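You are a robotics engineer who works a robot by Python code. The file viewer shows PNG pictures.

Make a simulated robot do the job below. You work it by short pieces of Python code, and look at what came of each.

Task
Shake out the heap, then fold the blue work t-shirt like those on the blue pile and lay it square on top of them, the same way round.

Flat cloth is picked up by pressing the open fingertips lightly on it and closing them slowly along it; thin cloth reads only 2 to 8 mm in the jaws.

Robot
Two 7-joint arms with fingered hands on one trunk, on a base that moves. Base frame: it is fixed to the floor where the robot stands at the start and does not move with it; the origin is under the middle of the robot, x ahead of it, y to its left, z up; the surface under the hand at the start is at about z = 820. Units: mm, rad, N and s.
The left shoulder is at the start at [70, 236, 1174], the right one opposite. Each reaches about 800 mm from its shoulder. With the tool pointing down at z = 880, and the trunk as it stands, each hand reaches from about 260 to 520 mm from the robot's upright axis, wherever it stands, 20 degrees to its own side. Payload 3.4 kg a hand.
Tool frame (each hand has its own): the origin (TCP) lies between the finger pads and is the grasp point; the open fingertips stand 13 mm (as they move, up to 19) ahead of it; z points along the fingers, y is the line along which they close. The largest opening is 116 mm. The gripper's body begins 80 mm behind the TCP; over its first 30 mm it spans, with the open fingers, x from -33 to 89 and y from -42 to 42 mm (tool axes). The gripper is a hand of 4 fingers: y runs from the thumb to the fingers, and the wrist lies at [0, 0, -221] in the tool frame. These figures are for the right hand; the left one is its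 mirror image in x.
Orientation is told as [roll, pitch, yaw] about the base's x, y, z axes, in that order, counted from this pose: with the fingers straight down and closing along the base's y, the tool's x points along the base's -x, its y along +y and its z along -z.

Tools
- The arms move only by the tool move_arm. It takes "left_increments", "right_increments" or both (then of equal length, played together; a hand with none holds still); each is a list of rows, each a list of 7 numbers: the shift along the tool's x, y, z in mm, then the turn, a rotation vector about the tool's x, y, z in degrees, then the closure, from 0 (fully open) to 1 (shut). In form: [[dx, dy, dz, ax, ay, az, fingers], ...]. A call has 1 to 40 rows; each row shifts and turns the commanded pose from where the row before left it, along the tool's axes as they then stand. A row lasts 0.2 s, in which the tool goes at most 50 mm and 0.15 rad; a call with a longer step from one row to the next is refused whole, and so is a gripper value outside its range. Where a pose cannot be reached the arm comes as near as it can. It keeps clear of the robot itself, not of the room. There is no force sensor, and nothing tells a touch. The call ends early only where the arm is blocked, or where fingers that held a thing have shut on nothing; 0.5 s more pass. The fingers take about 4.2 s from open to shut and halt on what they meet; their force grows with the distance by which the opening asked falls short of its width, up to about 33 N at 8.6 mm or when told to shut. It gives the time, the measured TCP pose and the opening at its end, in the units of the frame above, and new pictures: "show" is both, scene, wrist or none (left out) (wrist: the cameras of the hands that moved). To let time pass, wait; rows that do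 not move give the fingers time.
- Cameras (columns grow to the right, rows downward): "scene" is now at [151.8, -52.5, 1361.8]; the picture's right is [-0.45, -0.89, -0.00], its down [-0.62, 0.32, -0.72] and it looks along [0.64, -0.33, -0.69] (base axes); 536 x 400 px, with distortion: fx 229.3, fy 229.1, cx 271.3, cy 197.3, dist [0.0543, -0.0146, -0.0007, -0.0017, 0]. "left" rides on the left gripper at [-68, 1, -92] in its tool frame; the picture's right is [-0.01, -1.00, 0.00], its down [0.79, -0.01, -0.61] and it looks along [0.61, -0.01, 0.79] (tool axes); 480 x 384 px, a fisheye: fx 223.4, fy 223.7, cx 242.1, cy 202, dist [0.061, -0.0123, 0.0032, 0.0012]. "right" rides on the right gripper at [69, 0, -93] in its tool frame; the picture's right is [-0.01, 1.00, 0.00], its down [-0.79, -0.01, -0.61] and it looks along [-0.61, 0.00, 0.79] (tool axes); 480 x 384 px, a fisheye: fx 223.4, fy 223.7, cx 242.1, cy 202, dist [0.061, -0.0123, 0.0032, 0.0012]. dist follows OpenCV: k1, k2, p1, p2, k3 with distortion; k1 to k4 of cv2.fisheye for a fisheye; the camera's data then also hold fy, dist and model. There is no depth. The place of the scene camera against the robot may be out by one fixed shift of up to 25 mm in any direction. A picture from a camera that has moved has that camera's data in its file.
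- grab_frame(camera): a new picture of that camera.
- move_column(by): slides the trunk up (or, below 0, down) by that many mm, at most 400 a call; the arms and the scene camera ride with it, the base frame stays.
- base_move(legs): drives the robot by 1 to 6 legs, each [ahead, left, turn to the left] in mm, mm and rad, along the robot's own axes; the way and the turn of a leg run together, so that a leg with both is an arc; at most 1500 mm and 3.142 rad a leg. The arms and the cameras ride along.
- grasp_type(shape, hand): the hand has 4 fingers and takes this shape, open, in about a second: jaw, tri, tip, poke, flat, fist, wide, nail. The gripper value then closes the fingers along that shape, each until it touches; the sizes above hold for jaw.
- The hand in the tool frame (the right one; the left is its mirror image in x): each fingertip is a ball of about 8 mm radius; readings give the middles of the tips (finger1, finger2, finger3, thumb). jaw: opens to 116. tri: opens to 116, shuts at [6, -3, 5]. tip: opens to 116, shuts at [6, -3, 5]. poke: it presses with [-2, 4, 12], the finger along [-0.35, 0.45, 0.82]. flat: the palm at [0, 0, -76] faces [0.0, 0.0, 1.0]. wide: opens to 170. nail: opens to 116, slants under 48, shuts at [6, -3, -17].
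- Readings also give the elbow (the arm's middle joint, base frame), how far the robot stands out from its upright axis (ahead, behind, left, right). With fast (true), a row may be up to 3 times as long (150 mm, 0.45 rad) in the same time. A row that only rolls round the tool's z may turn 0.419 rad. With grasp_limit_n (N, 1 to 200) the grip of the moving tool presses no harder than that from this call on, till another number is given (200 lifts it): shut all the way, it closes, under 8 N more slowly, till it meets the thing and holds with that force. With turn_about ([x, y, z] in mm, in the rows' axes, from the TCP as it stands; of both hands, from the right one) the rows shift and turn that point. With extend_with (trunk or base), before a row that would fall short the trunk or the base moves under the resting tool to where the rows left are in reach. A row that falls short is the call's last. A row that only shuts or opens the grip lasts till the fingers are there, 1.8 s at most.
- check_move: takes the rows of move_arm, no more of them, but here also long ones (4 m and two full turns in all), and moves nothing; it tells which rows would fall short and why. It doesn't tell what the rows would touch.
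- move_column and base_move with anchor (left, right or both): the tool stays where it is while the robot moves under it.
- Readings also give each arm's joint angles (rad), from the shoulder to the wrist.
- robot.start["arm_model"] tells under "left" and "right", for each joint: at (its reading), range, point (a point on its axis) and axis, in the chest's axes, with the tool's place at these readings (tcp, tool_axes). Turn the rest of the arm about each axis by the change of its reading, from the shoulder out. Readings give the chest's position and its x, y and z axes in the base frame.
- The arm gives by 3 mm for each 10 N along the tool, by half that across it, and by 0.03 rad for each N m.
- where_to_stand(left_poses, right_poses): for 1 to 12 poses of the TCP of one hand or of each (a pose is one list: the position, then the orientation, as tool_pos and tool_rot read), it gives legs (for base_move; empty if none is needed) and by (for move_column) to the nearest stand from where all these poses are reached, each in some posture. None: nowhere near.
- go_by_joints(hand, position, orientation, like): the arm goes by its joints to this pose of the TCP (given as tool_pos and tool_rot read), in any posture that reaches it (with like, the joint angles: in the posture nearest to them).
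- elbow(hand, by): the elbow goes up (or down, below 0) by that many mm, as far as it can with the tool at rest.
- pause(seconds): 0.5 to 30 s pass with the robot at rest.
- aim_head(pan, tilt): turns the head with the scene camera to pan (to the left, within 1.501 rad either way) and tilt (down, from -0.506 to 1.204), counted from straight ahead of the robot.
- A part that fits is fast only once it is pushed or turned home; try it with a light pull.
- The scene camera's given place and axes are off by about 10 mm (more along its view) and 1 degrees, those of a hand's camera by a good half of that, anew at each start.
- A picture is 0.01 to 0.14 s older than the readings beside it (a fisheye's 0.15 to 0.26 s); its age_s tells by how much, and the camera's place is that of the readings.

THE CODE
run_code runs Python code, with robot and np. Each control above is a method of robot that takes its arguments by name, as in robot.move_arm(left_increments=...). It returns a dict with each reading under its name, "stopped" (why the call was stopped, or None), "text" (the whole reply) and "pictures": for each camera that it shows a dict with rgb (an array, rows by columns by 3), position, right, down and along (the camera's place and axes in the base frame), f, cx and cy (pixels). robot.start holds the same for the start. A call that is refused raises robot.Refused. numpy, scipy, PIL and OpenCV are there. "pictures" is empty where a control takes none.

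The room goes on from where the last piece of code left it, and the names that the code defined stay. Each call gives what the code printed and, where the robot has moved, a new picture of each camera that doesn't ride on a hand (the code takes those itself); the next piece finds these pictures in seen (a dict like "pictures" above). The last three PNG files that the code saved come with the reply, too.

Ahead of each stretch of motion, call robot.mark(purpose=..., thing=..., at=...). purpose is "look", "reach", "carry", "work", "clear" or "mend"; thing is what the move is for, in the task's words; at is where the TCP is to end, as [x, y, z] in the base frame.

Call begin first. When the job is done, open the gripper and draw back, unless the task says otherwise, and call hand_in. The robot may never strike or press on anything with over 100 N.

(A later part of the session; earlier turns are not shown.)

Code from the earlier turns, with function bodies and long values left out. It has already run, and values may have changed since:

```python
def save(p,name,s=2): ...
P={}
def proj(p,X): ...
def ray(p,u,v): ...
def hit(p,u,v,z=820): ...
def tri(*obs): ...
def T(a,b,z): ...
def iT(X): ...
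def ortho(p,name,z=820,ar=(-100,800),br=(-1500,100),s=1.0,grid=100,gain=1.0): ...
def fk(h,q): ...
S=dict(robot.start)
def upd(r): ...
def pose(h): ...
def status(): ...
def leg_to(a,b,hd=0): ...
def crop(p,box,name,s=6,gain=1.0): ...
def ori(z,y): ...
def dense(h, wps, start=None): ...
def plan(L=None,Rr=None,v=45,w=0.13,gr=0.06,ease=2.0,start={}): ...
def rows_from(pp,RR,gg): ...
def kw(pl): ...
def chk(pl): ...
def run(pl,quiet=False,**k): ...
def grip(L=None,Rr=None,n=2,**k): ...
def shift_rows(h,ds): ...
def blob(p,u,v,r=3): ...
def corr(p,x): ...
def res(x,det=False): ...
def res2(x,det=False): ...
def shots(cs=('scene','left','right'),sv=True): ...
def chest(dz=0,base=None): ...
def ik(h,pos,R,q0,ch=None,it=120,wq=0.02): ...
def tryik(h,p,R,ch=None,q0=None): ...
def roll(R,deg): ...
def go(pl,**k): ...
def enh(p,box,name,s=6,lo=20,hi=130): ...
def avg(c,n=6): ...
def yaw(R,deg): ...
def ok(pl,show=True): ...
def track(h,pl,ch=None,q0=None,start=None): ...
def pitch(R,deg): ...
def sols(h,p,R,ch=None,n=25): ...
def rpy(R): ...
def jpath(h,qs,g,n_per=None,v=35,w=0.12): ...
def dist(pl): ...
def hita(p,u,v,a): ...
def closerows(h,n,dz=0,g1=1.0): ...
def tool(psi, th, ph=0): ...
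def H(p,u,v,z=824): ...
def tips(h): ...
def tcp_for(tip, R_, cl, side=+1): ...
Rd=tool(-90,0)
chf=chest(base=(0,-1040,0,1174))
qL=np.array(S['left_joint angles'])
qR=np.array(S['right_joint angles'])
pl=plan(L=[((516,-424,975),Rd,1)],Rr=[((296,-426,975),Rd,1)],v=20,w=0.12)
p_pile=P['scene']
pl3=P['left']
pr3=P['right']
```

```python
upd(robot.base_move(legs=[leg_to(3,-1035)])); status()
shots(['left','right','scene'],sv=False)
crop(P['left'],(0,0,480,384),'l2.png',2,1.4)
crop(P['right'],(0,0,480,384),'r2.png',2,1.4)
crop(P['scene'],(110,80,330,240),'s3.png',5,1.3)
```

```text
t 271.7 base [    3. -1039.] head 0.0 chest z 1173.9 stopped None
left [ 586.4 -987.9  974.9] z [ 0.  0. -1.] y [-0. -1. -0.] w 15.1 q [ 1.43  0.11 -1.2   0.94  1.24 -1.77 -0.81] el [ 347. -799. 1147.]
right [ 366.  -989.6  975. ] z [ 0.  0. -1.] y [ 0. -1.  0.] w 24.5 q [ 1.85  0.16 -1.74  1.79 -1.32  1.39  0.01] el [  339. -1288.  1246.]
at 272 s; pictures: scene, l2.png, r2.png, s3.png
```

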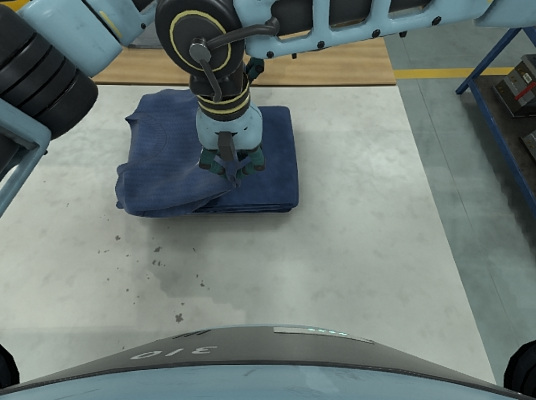

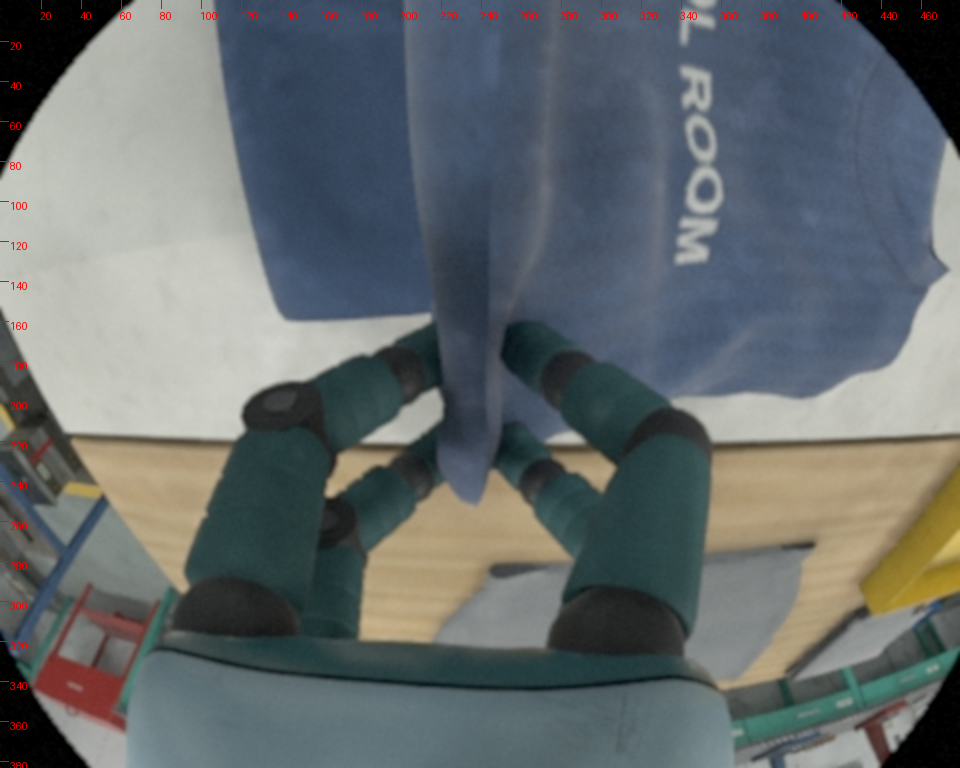

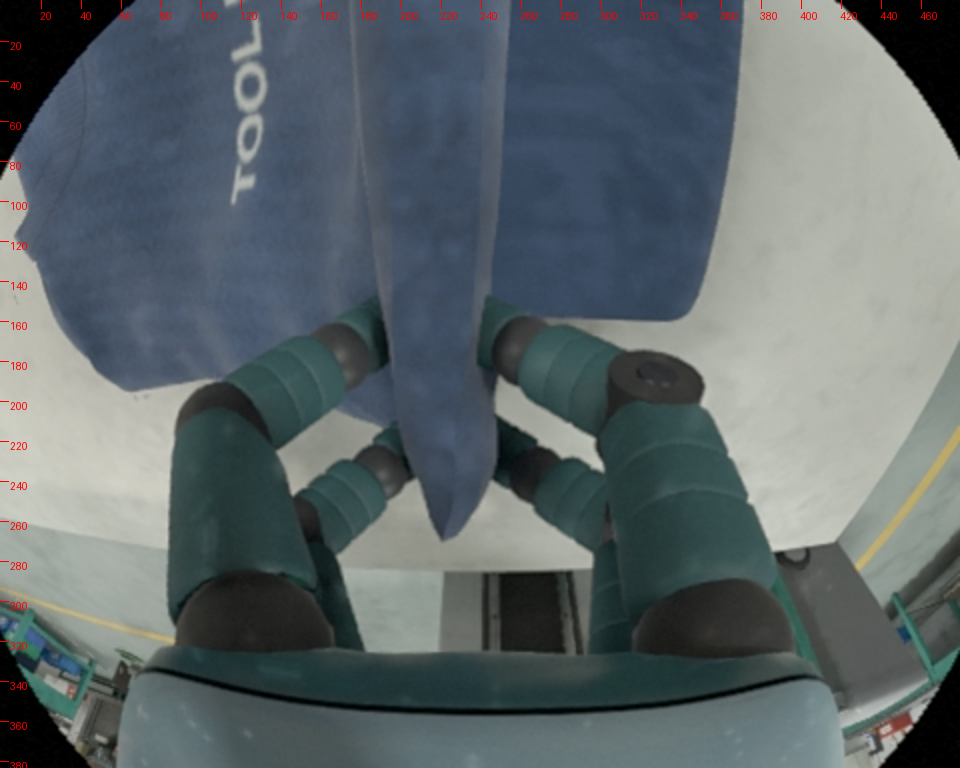

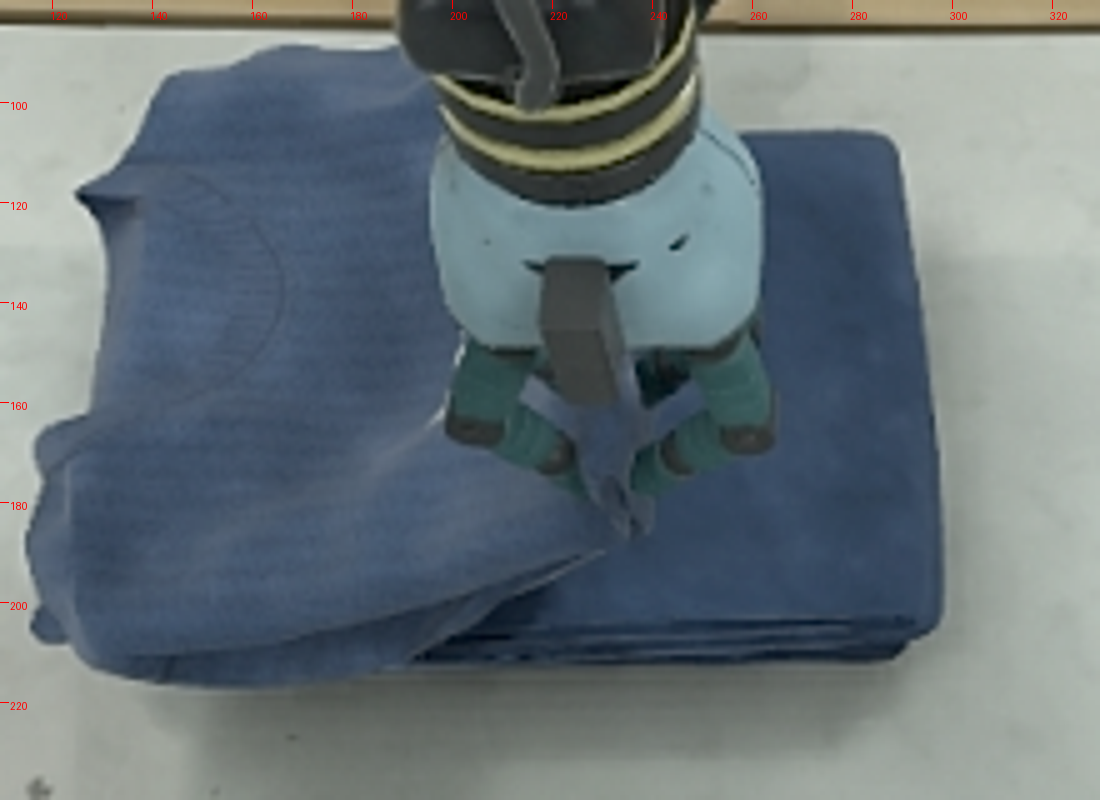

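```python
ps_,pl2,pr2=P['scene'],P['left'],P['right']
def TR(*a):
    x=tri(*a); return np.round(iT(x[0])).tolist(),x[1]
print('far neck',TR((pl2,474,135),(ps_,125,118.7)))
print('near neck',TR((pr2,7,118),(ps_,116.5,167)))
print('far shoulder bump',TR((pl2,405,198),(ps_,167,88.5)))
print('far shoulder corner',TR((pl2,446,180),(ps_,142.5,95)))
print('near corner',TR((pr2,65,195),(ps_,133,214)))
print('band',H(pl2,428,80,885),H(ps_,166.5,135,885))
print('pile fold far',H(pl2,139,158,864),H(ps_,288,107,864),'near',H(pr2,345,157,864),H(ps_,298,203,864))
ortho(ps_,'o.png',z=885,ar=(250,700),br=(-1150,-650),s=2,grid=50,gain=1.3)
ortho(pl2,'ol.png',z=885,ar=(440,700),br=(-1150,-650),s=2,grid=50,gain=1.3)
ortho(pr2,'or.png',z=885,ar=(250,510),br=(-1150,-650),s=2,grid=50,gain=1.5)
```

```text
far neck ([550.0, -693.0, 875.0], [0.6, 0.6])
near neck ([418.0, -707.0, 873.0], [1.1, 1.1])
far shoulder bump ([647.0, -775.0, 878.0], [0.4, 0.4])
far shoulder corner ([612.0, -727.0, 888.0], [0.5, 0.5])
near corner ([308.0, -771.0, 882.0], [3.4, 3.4])
band [ 505. -810.  885.] [ 495. -804.  885.]
pile fold far [  603. -1091.   864.] [  605. -1084.   864.] near [  343. -1099.   864.] [  338. -1099.   864.]
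at 272 s; pictures: o.png, ol.png, or.png
```

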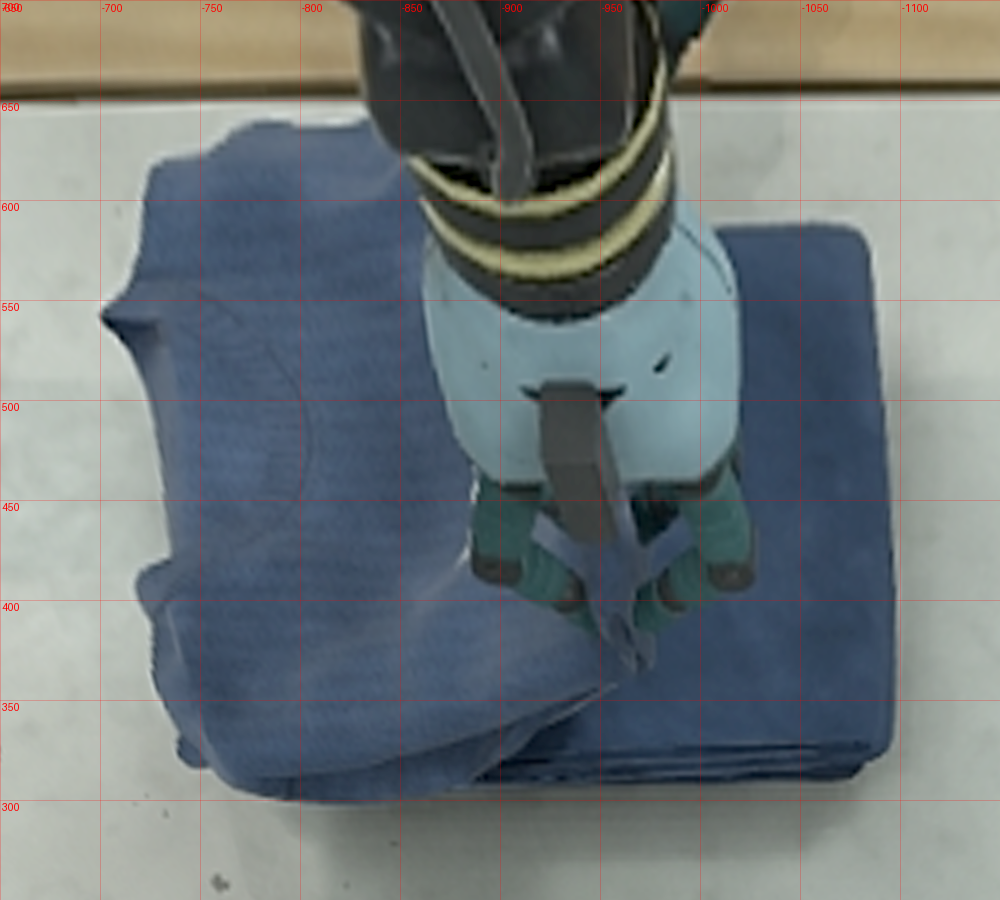

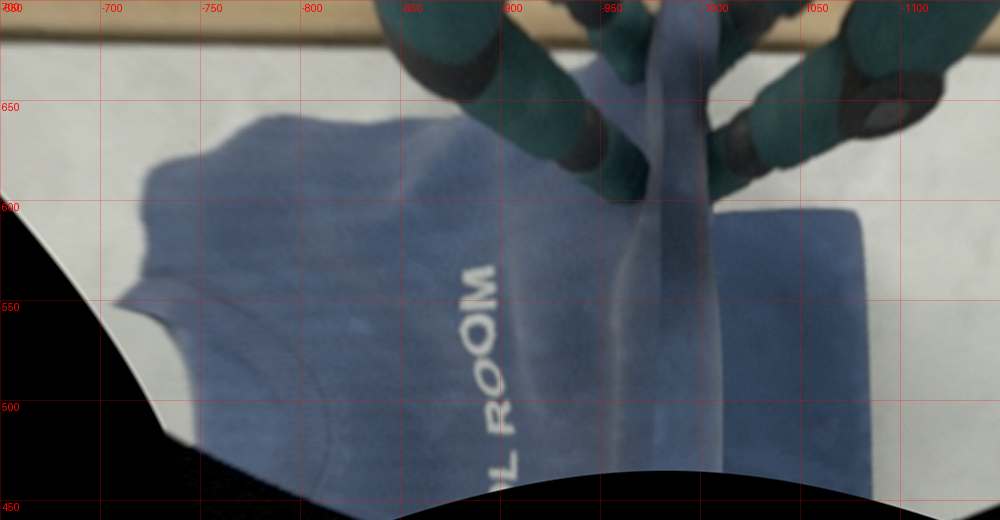

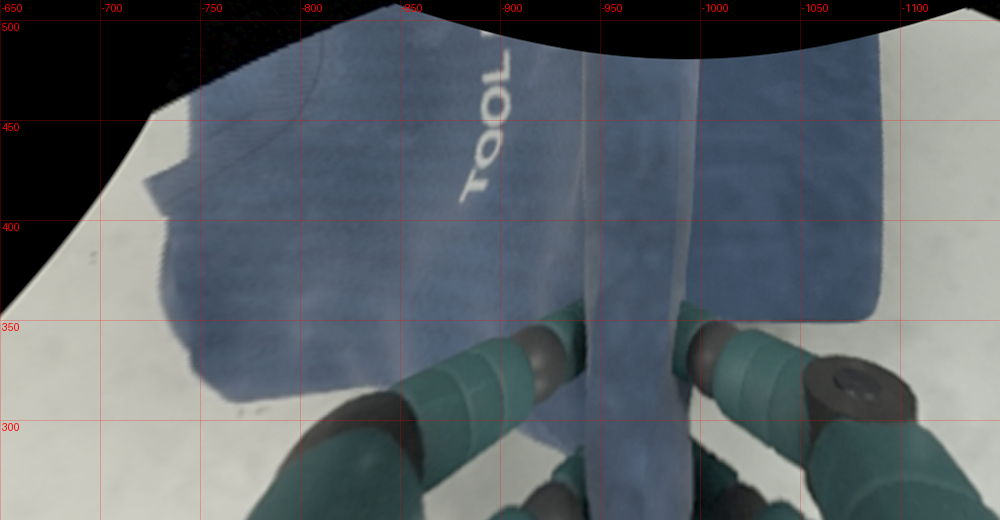

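```python
robot.mark(purpose="carry",thing="blue work t-shirt",at=T(360,-1045,896).tolist())
pl=plan(L=[((583,-1012,950),tool(-90,-8,7),1),((580,-1030,920),tool(-89,-14,12),1)],Rr=[((363,-1015,950),tool(-90,-12,3),1),((360,-1035,920),tool(-89,-22,5),1)],v=16,w=0.1)
go(pl)
shots(['left','right','scene'],sv=False)
ps_,pl2,pr2=P['scene'],P['left'],P['right']
ortho(ps_,'o.png',z=885,ar=(250,700),br=(-1150,-650),s=2,grid=50,gain=1.3)
crop(P['left'],(0,0,480,384),'l2.png',2,1.4)
crop(P['right'],(0,0,480,384),'r2.png',2,1.4)
```

```text
t 274.3 base [    3. -1040.] head 0.0 chest z 1173.9 stopped None
left [  579.3 -1029.3   920.3] z [ 0.2   0.24 -0.95] y [ 0.06 -0.97 -0.23] w 15.1 q [ 1.38 -0.04 -1.39  0.97  1.   -1.7  -0.57] el [ 342. -842. 1127.]
right [  360.1 -1033.3   920. ] z [ 0.08  0.37 -0.93] y [ 0.05 -0.93 -0.37] w 23.4 q [ 1.7   0.62 -1.86  2.21 -1.71  0.96  0.02] el [  313. -1410.  1198.]
at 275 s; pictures: scene, o.png, l2.png, r2.png
```

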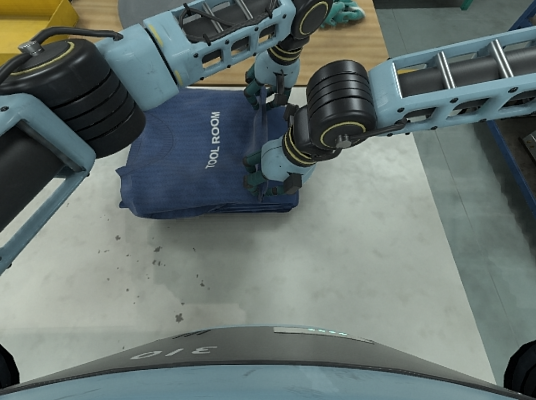

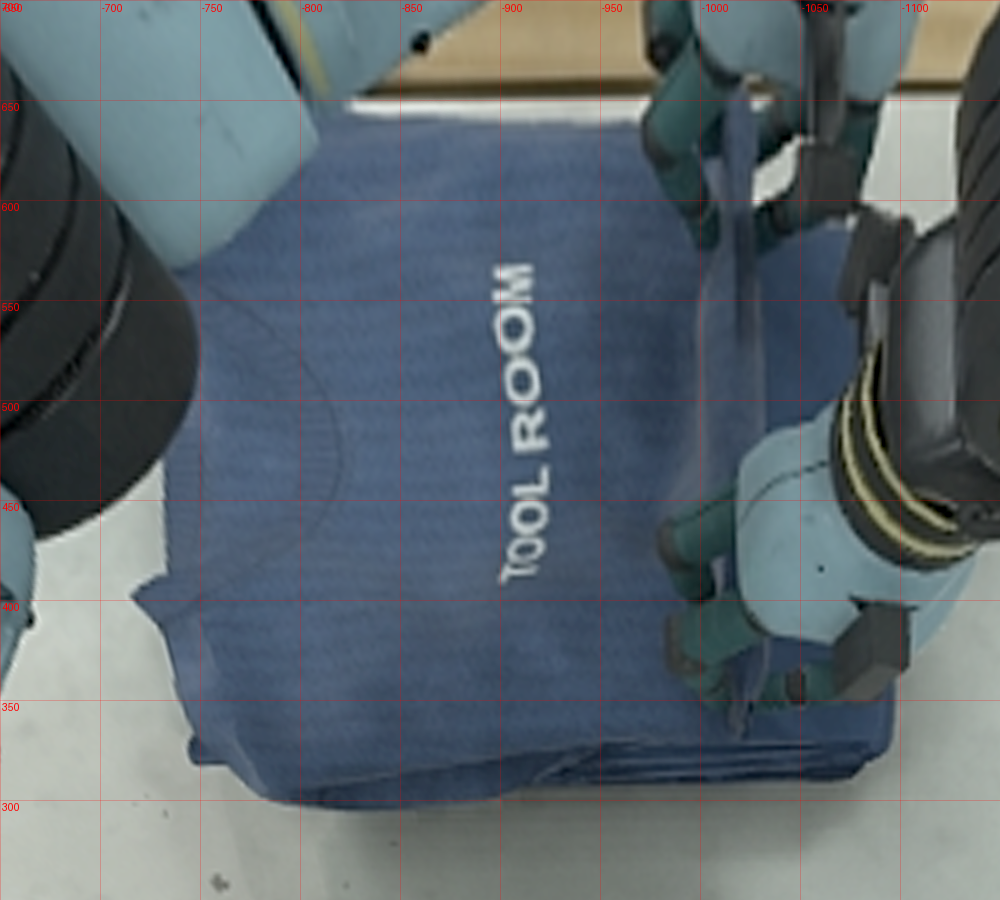

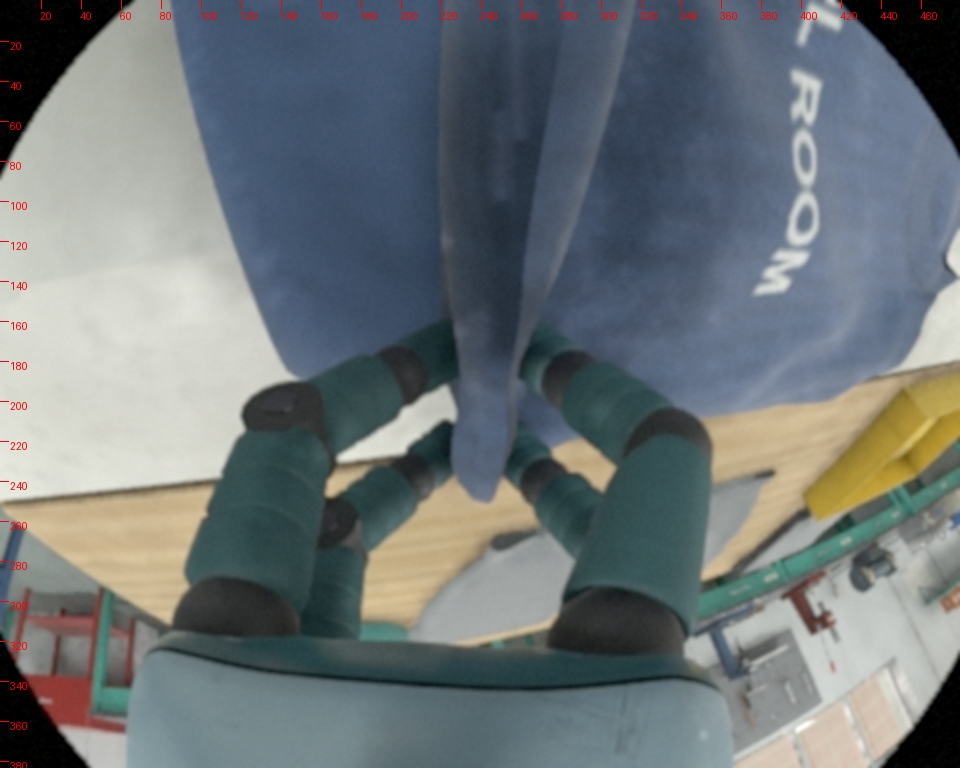

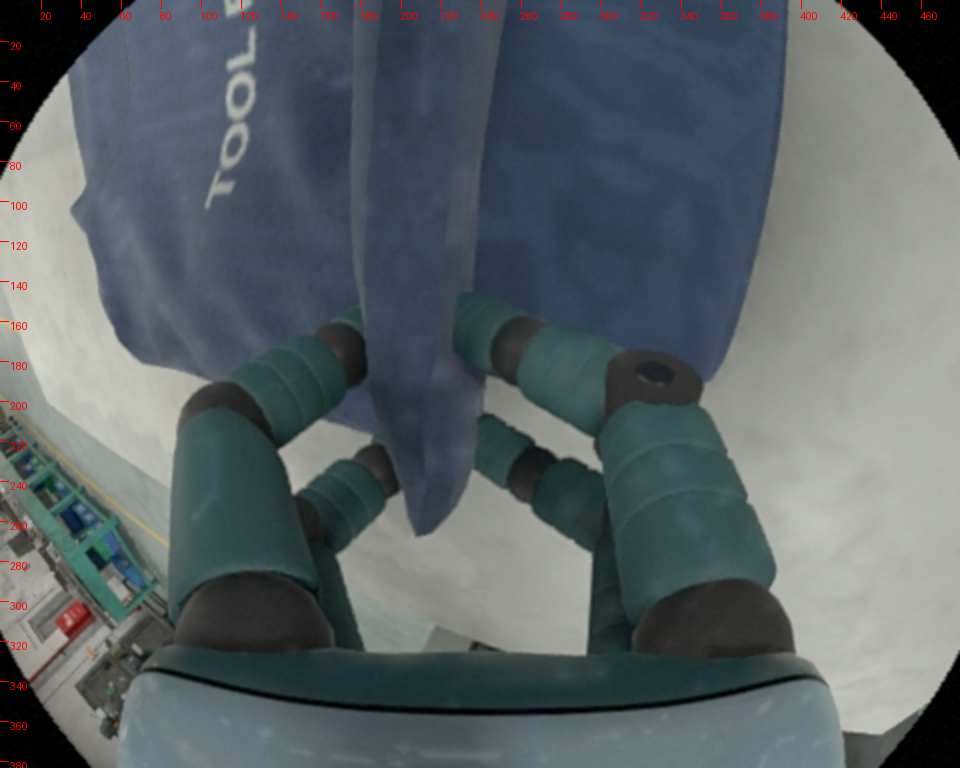

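```python
pl=plan(L=[((578,-1046,910),tool(-89,-13,12),1),((577,-1054,897),tool(-89,-13,12),1)],Rr=[((358,-1051,910),tool(-89,-24,4),1),((357,-1059,896),tool(-89,-25,3),1)],v=12,w=0.1)
go(pl)
shots(['left','right','scene'],sv=False)
ps_,pl2,pr2=P['scene'],P['left'],P['right']
print(tips('left'),tips('right'))
ortho(ps_,'o.png',z=885,ar=(250,700),br=(-1150,-650),s=2,grid=50,gain=1.3)
crop(P['left'],(0,0,480,384),'l2.png',2,1.4)
crop(P['right'],(0,0,480,384),'r2.png',2,1.4)
```

```text
t 277.2 base [    3. -1039.] head 0.002 chest z 1174.1 stopped None
left [  577.1 -1052.5   899.3] z [ 0.2   0.24 -0.95] y [ 0.07 -0.97 -0.23] w 15.5 q [ 1.35 -0.15 -1.41  0.84  0.97 -1.64 -0.57] el [ 334. -870. 1120.]
right [  356.9 -1058.6   896.8] z [ 0.05  0.43 -0.9 ] y [ 0.04 -0.9  -0.43] w 23.0 q [ 1.64  0.76 -1.91  2.24 -1.74  0.87 -0.1 ] el [  292. -1443.  1179.]
[[  559. -1052.   892.]
 [  597. -1053.   898.]
 [  595. -1035.   904.]
 [  559. -1032.   898.]] [[  376. -1054.   899.]
 [  337. -1059.   897.]
 [  337. -1040.   902.]
 [  374. -1036.   906.]]
at 278 s; pictures: scene, o.png, l2.png, r2.png
```

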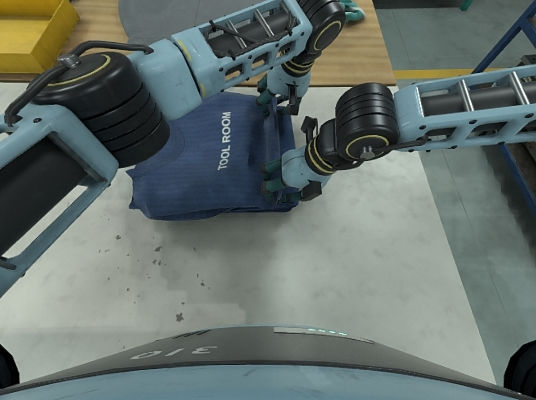

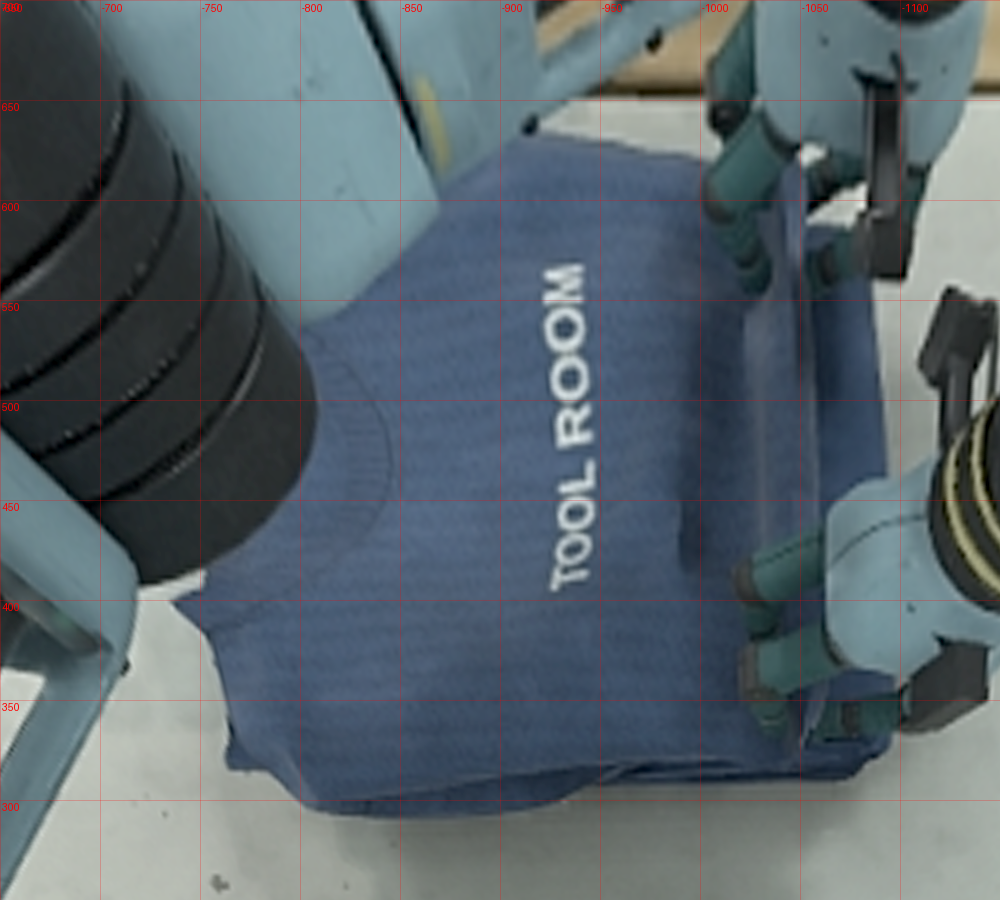

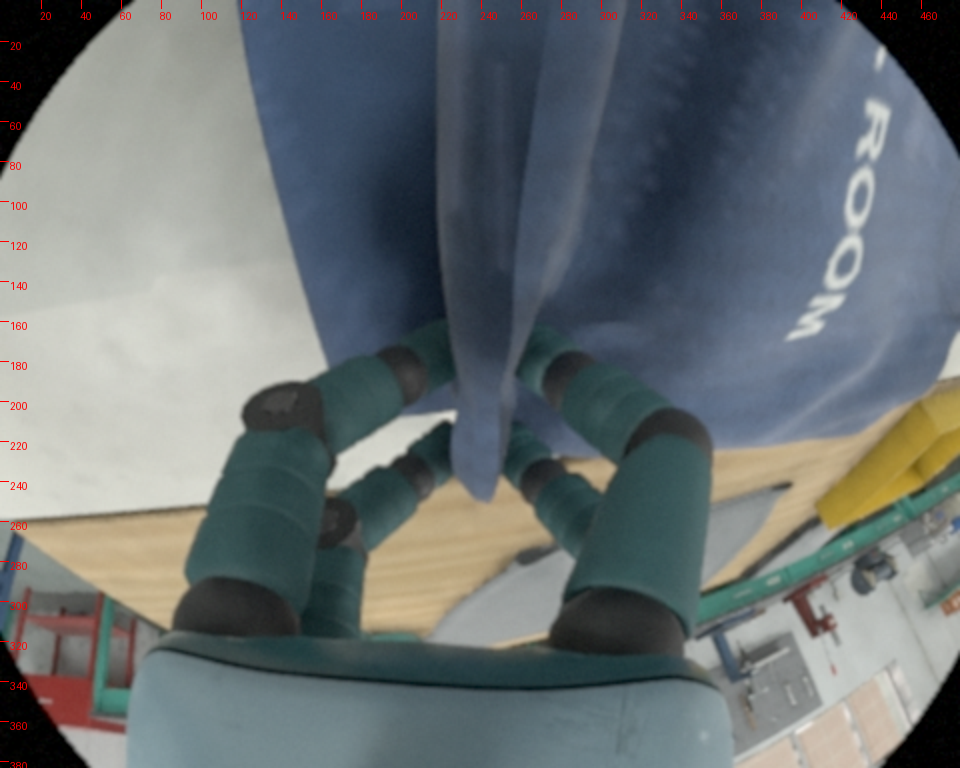

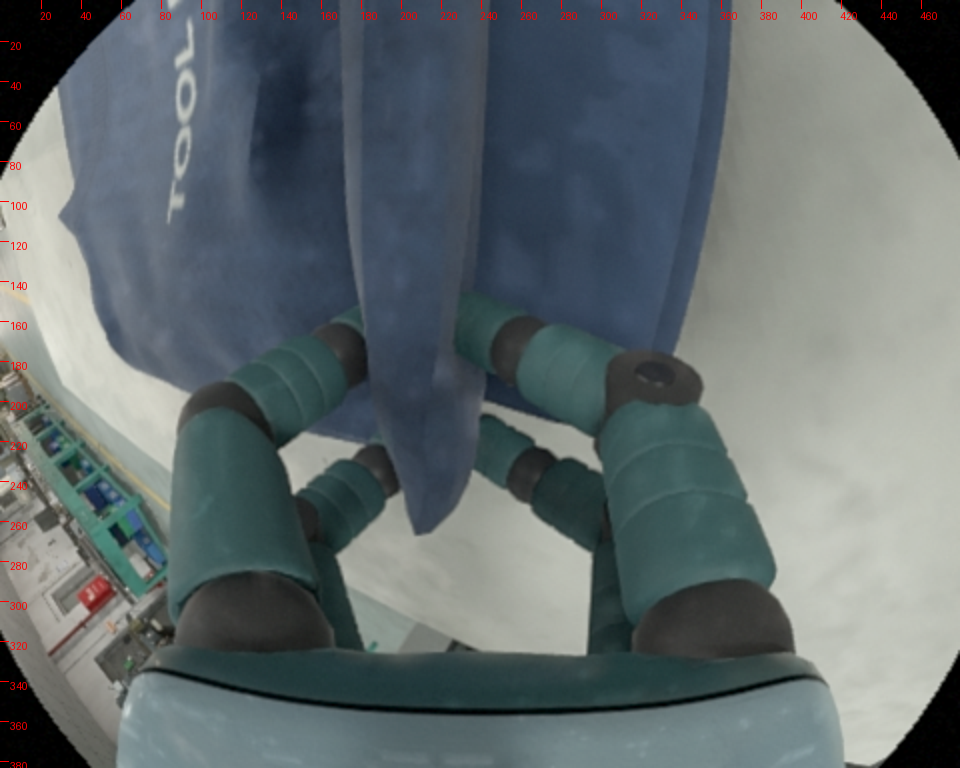

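```python
robot.mark(purpose="clear",thing="blue work t-shirt",at=T(345,-1130,1010).tolist())
pl=plan(L=[((577,-1056,903),tool(-89,-13,12),0.62)],Rr=[((357,-1062,901),tool(-89,-25,3),0.62)],v=12,w=0.1)
go(pl)
shots(['left','right','scene'],sv=False)
ps_,pl2,pr2=P['scene'],P['left'],P['right']
print(tips('left'),tips('right'))
ortho(ps_,'o.png',z=885,ar=(250,700),br=(-1150,-650),s=2,grid=50,gain=1.3)
crop(P['left'],(0,0,480,384),'l2.png',2,1.4)
crop(P['right'],(0,0,480,384),'r2.png',2,1.4)
```

```text
t 280.4 base [    2. -1039.] head 0.0 chest z 1174.0 stopped None
left [  576.7 -1056.6   901.2] z [ 0.2   0.22 -0.96] y [ 0.06 -0.98 -0.21] w 21.6 q [ 1.35 -0.14 -1.4   0.84  0.98 -1.64 -0.57] el [ 334. -870. 1121.]
right [  356.1 -1061.5   901.8] z [ 0.04  0.42 -0.91] y [ 0.05 -0.91 -0.42] w 44.6 q [ 1.65  0.76 -1.9   2.24 -1.71  0.88 -0.11] el [  291. -1444.  1182.]
[[  560. -1070.   893.]
 [  597. -1068.   900.]
 [  595. -1045.   905.]
 [  558. -1041.   898.]] [[  376. -1086.   887.]
 [  338. -1087.   884.]
 [  335. -1033.   908.]
 [  373. -1031.   911.]]
at 281 s; pictures: scene, o.png, l2.png, r2.png
```

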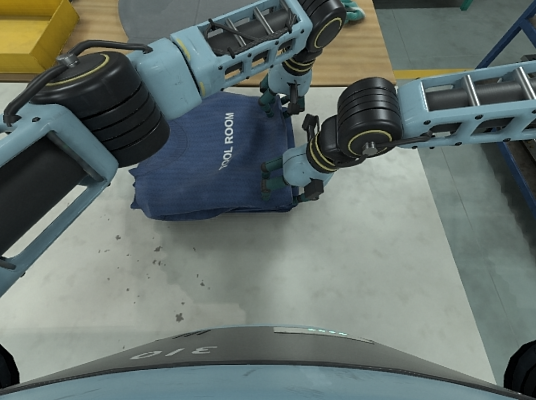

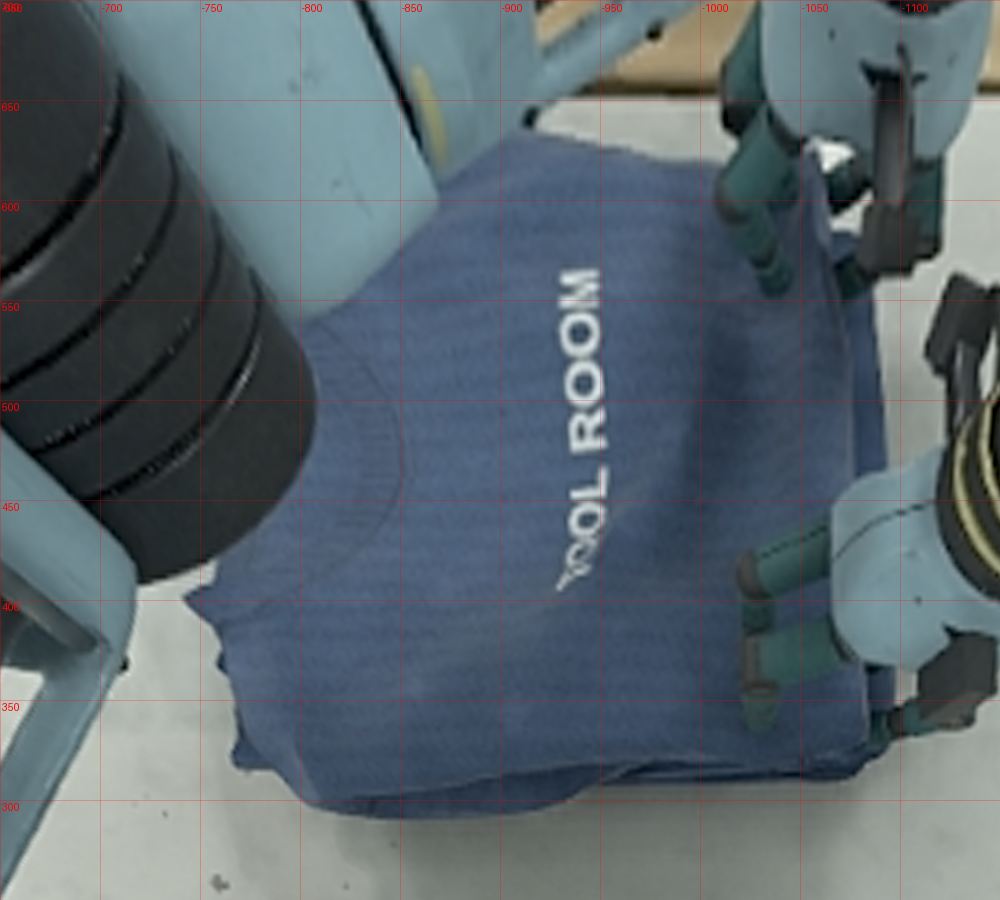

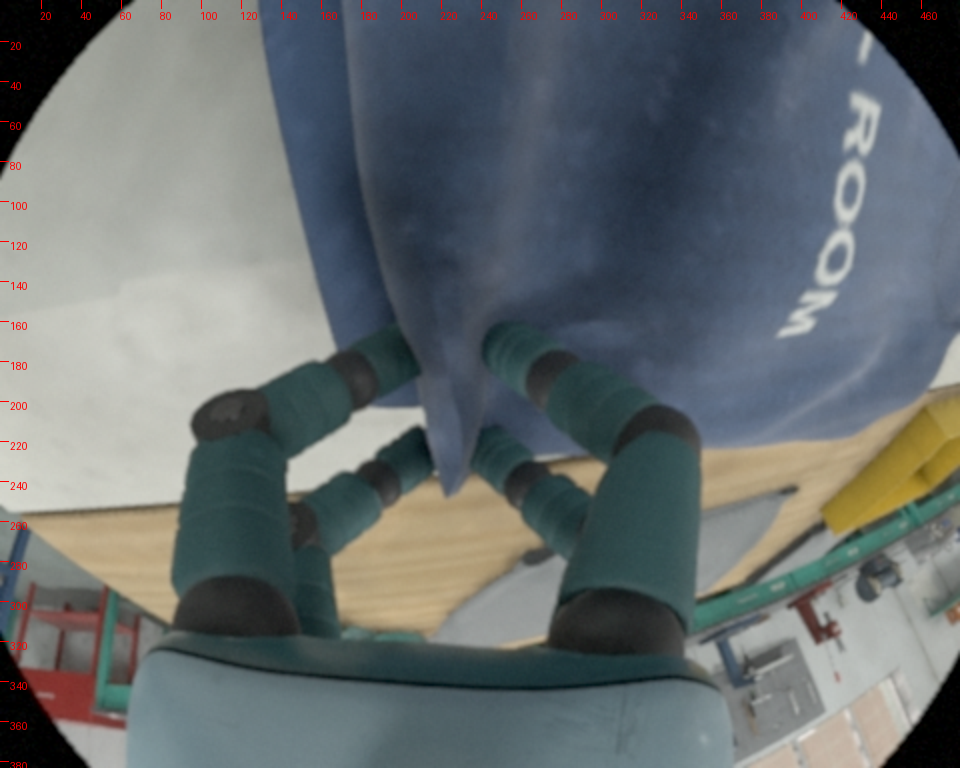

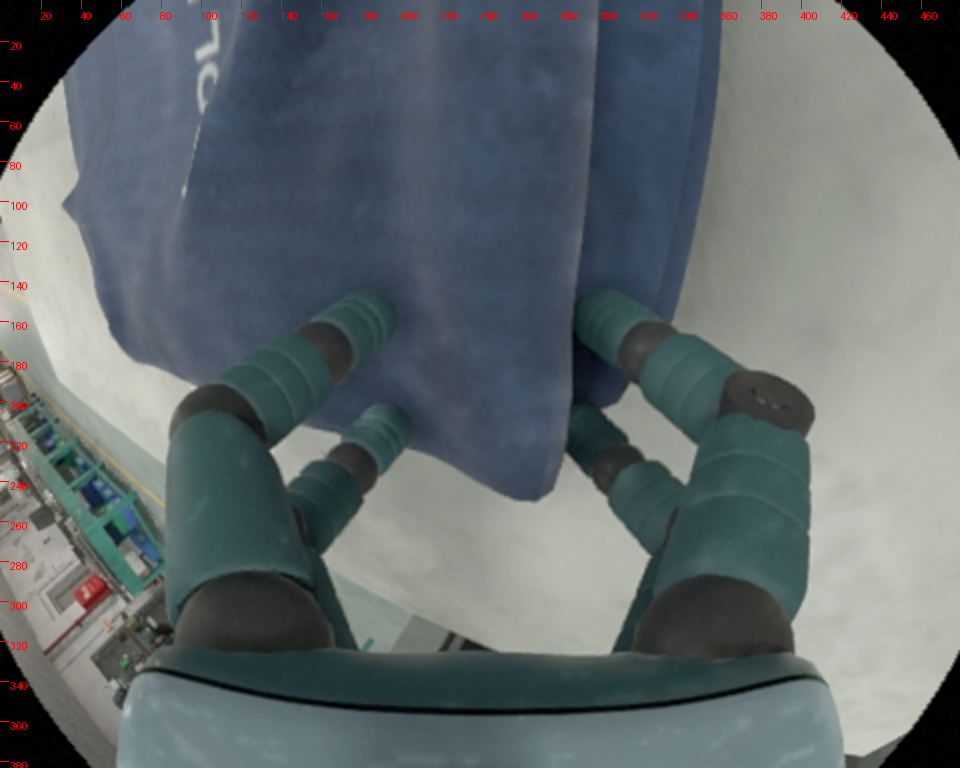

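```python
grip(L=0.48,Rr=0.58)
pl=plan(L=[((574,-1072,915),tool(-89,-10,12),0.48),((545,-1060,985),tool(-90,-3,10),0.48)],Rr=[((355,-1088,915),tool(-89,-24,3),0.55),((320,-1105,985),tool(-90,-10,0),0.48)],v=22,w=0.1)
go(pl)
shots(['left','right','scene'],sv=False)
ps_,pl2,pr2=P['scene'],P['left'],P['right']
crop(P['left'],(0,0,480,384),'l2.png',2,1.4)
crop(P['right'],(0,0,480,384),'r2.png',2,1.4)
crop(P['scene'],(110,70,330,240),'s3.png',5,1.3)
```

```text
t 282.2 base [    2. -1039.] head 0.0 chest z 1174.0 stopped None
left [  576.8 -1056.4   900.7] z [ 0.2   0.22 -0.96] y [ 0.06 -0.98 -0.21] w 60.5 q [ 1.35 -0.14 -1.4   0.84  0.98 -1.64 -0.57] el [ 334. -870. 1120.]
right [  355.9 -1061.1   902.7] z [ 0.04  0.42 -0.91] y [ 0.04 -0.91 -0.42] w 48.2 q [ 1.65  0.76 -1.9   2.24 -1.71  0.89 -0.11] el [  291. -1443.  1182.]
t 284.2 base [    2. -1039.] head 0.0 chest z 1174.1 stopped None
left [  544.7 -1060.3   984.6] z [ 0.18  0.05 -0.98] y [ 0.01 -1.   -0.05] w 60.1 q [ 1.42  0.04 -1.25  1.22  1.13 -1.77 -0.49] el [ 347. -817. 1141.]
right [  320.3 -1105.8   982.5] z [ 0.01  0.17 -0.99] y [-0.   -0.99 -0.17] w 59.4 q [ 1.92  0.76 -1.79  2.35 -1.37  1.24 -0.02] el [  281. -1443.  1243.]
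at 284 s; pictures: scene, l2.png, r2.png, s3.png
```

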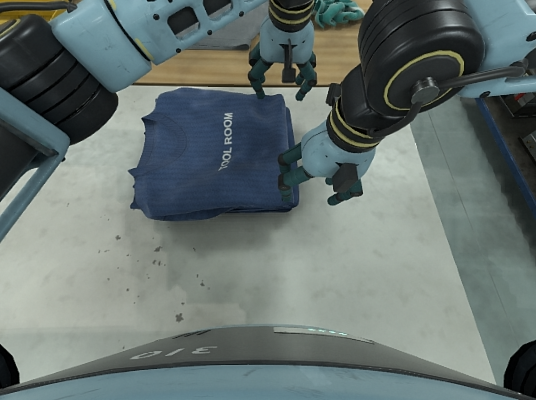

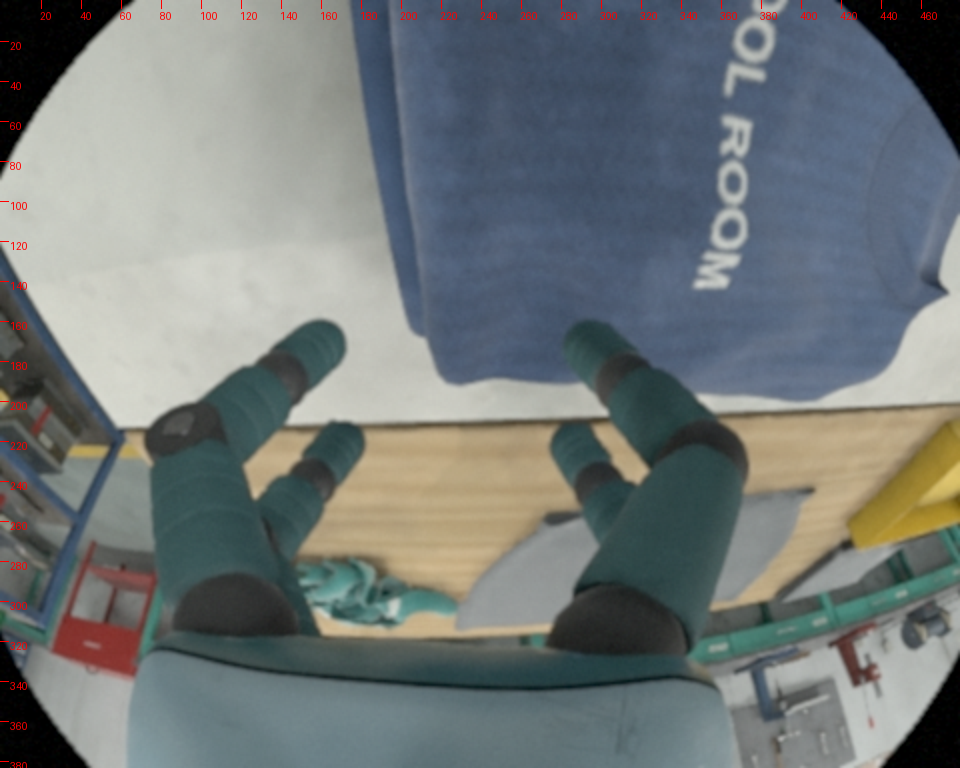

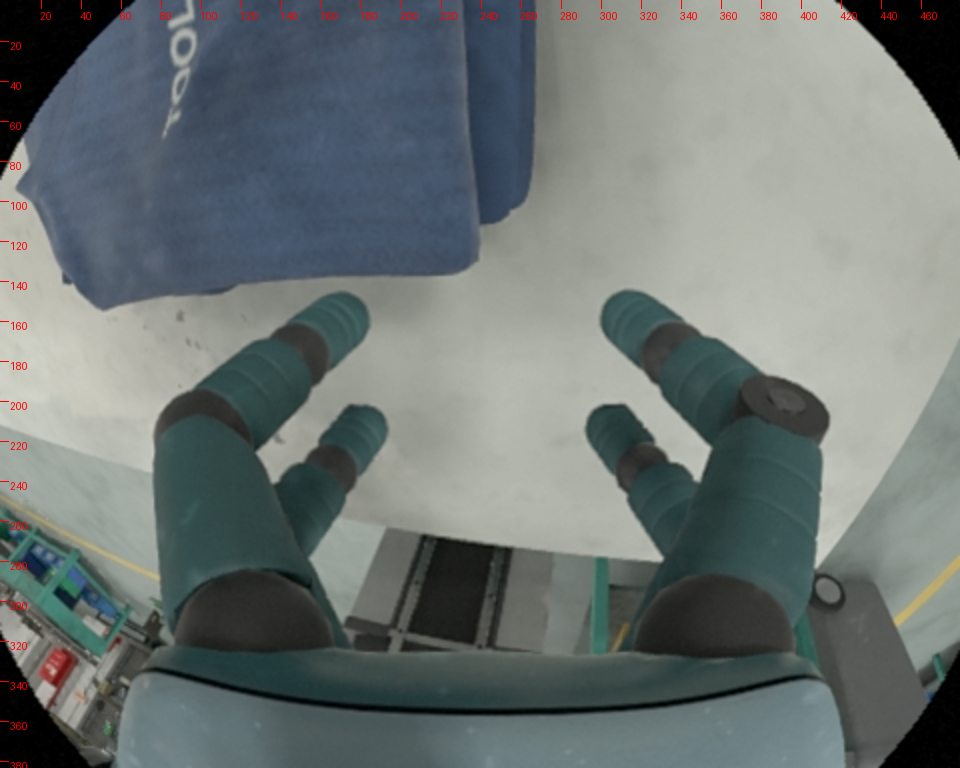

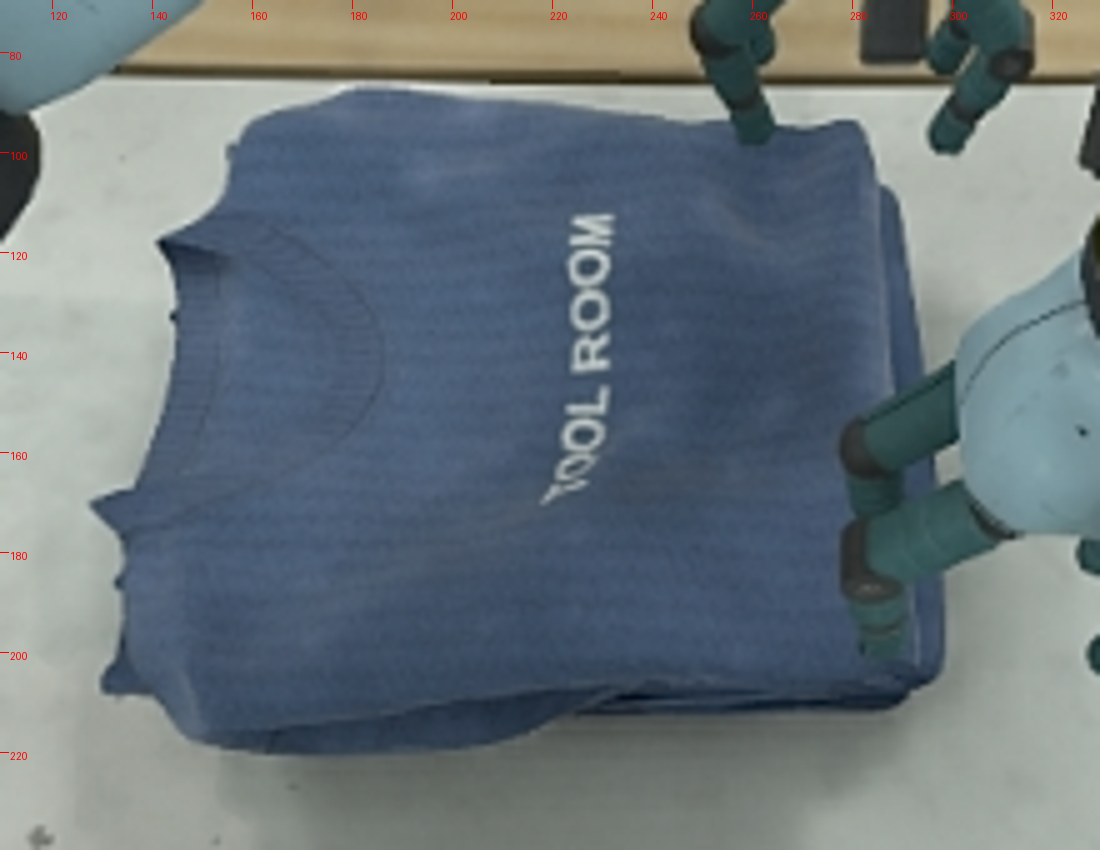

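```python
print('far neck',TR((pl2,473,146),(ps_,141,118)))
print('near neck',TR((pr2,8,93),(ps_,127.7,170.5)))
print('far bump',TR((pl2,405,199),(ps_,183,87.5)))
print('far fold corner',TR((pl2,224,190),(ps_,281,94.5)))
print('near sh corner',TR((pr2,52,154),(ps_,149,216.5)))
print('near hem',TR((pr2,32,140),(ps_,130.5,207)))
print('near fold corner',TR((pr2,238,131),(ps_,293,202)))
print('M',TR((pl2,364,143),(ps_,232.3,113)),TR((pl2,347,143),(ps_,223.5,113.3)))
print('T',TR((pr2,82,67),(ps_,218.5,170)))
from PIL import Image,ImageDraw
def overlay(pp,name,z,ar=(250,700),br=(-1150,-680),s=2,gain=1.3):
    ortho(pp,name,z=z,ar=ar,br=br,s=s,grid=50,gain=gain)
    im=Image.open(name).convert('RGB'); d=ImageDraw.Draw(im)
    out=[(522,-732),(540,-747),(596,-765),(604,-800),(604,-1000),(609,-1080),(600,-1087),(345,-1098),(336,-1085),(322,-782),(364,-752),(376,-738),(420,-749),(480,-746),(522,-732)]
    d.line([((br[1]-b)*s,(ar[1]-a)*s) for a,b in out],fill=(255,255,0),width=1); im.save(name)
overlay(ps_,'o.png',888); overlay(pl2,'ol.png',888,ar=(420,700)); overlay(pr2,'or.png',888,ar=(250,480),gain=1.5)
```

```text
far neck ([540.0, -739.0, 890.0], [1.6, 1.6])
near neck ([403.0, -739.0, 884.0], [1.6, 1.6])
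far bump ([635.0, -822.0, 895.0], [1.8, 1.8])
far fold corner ([609.0, -1066.0, 899.0], [1.5, 1.5])
near sh corner ([299.0, -807.0, 885.0], [0.1, 0.1])
near hem ([322.0, -764.0, 882.0], [2.5, 2.5])
near fold corner ([329.0, -1086.0, 890.0], [0.6, 0.6])
M ([533.0, -953.0, 921.0], [3.7, 3.7]) ([578.0, -923.0, 863.0], [4.4, 4.4])
T ([401.0, -930.0, 893.0], [1.5, 1.5])
at 284 s; pictures: o.png, ol.png, or.png
```

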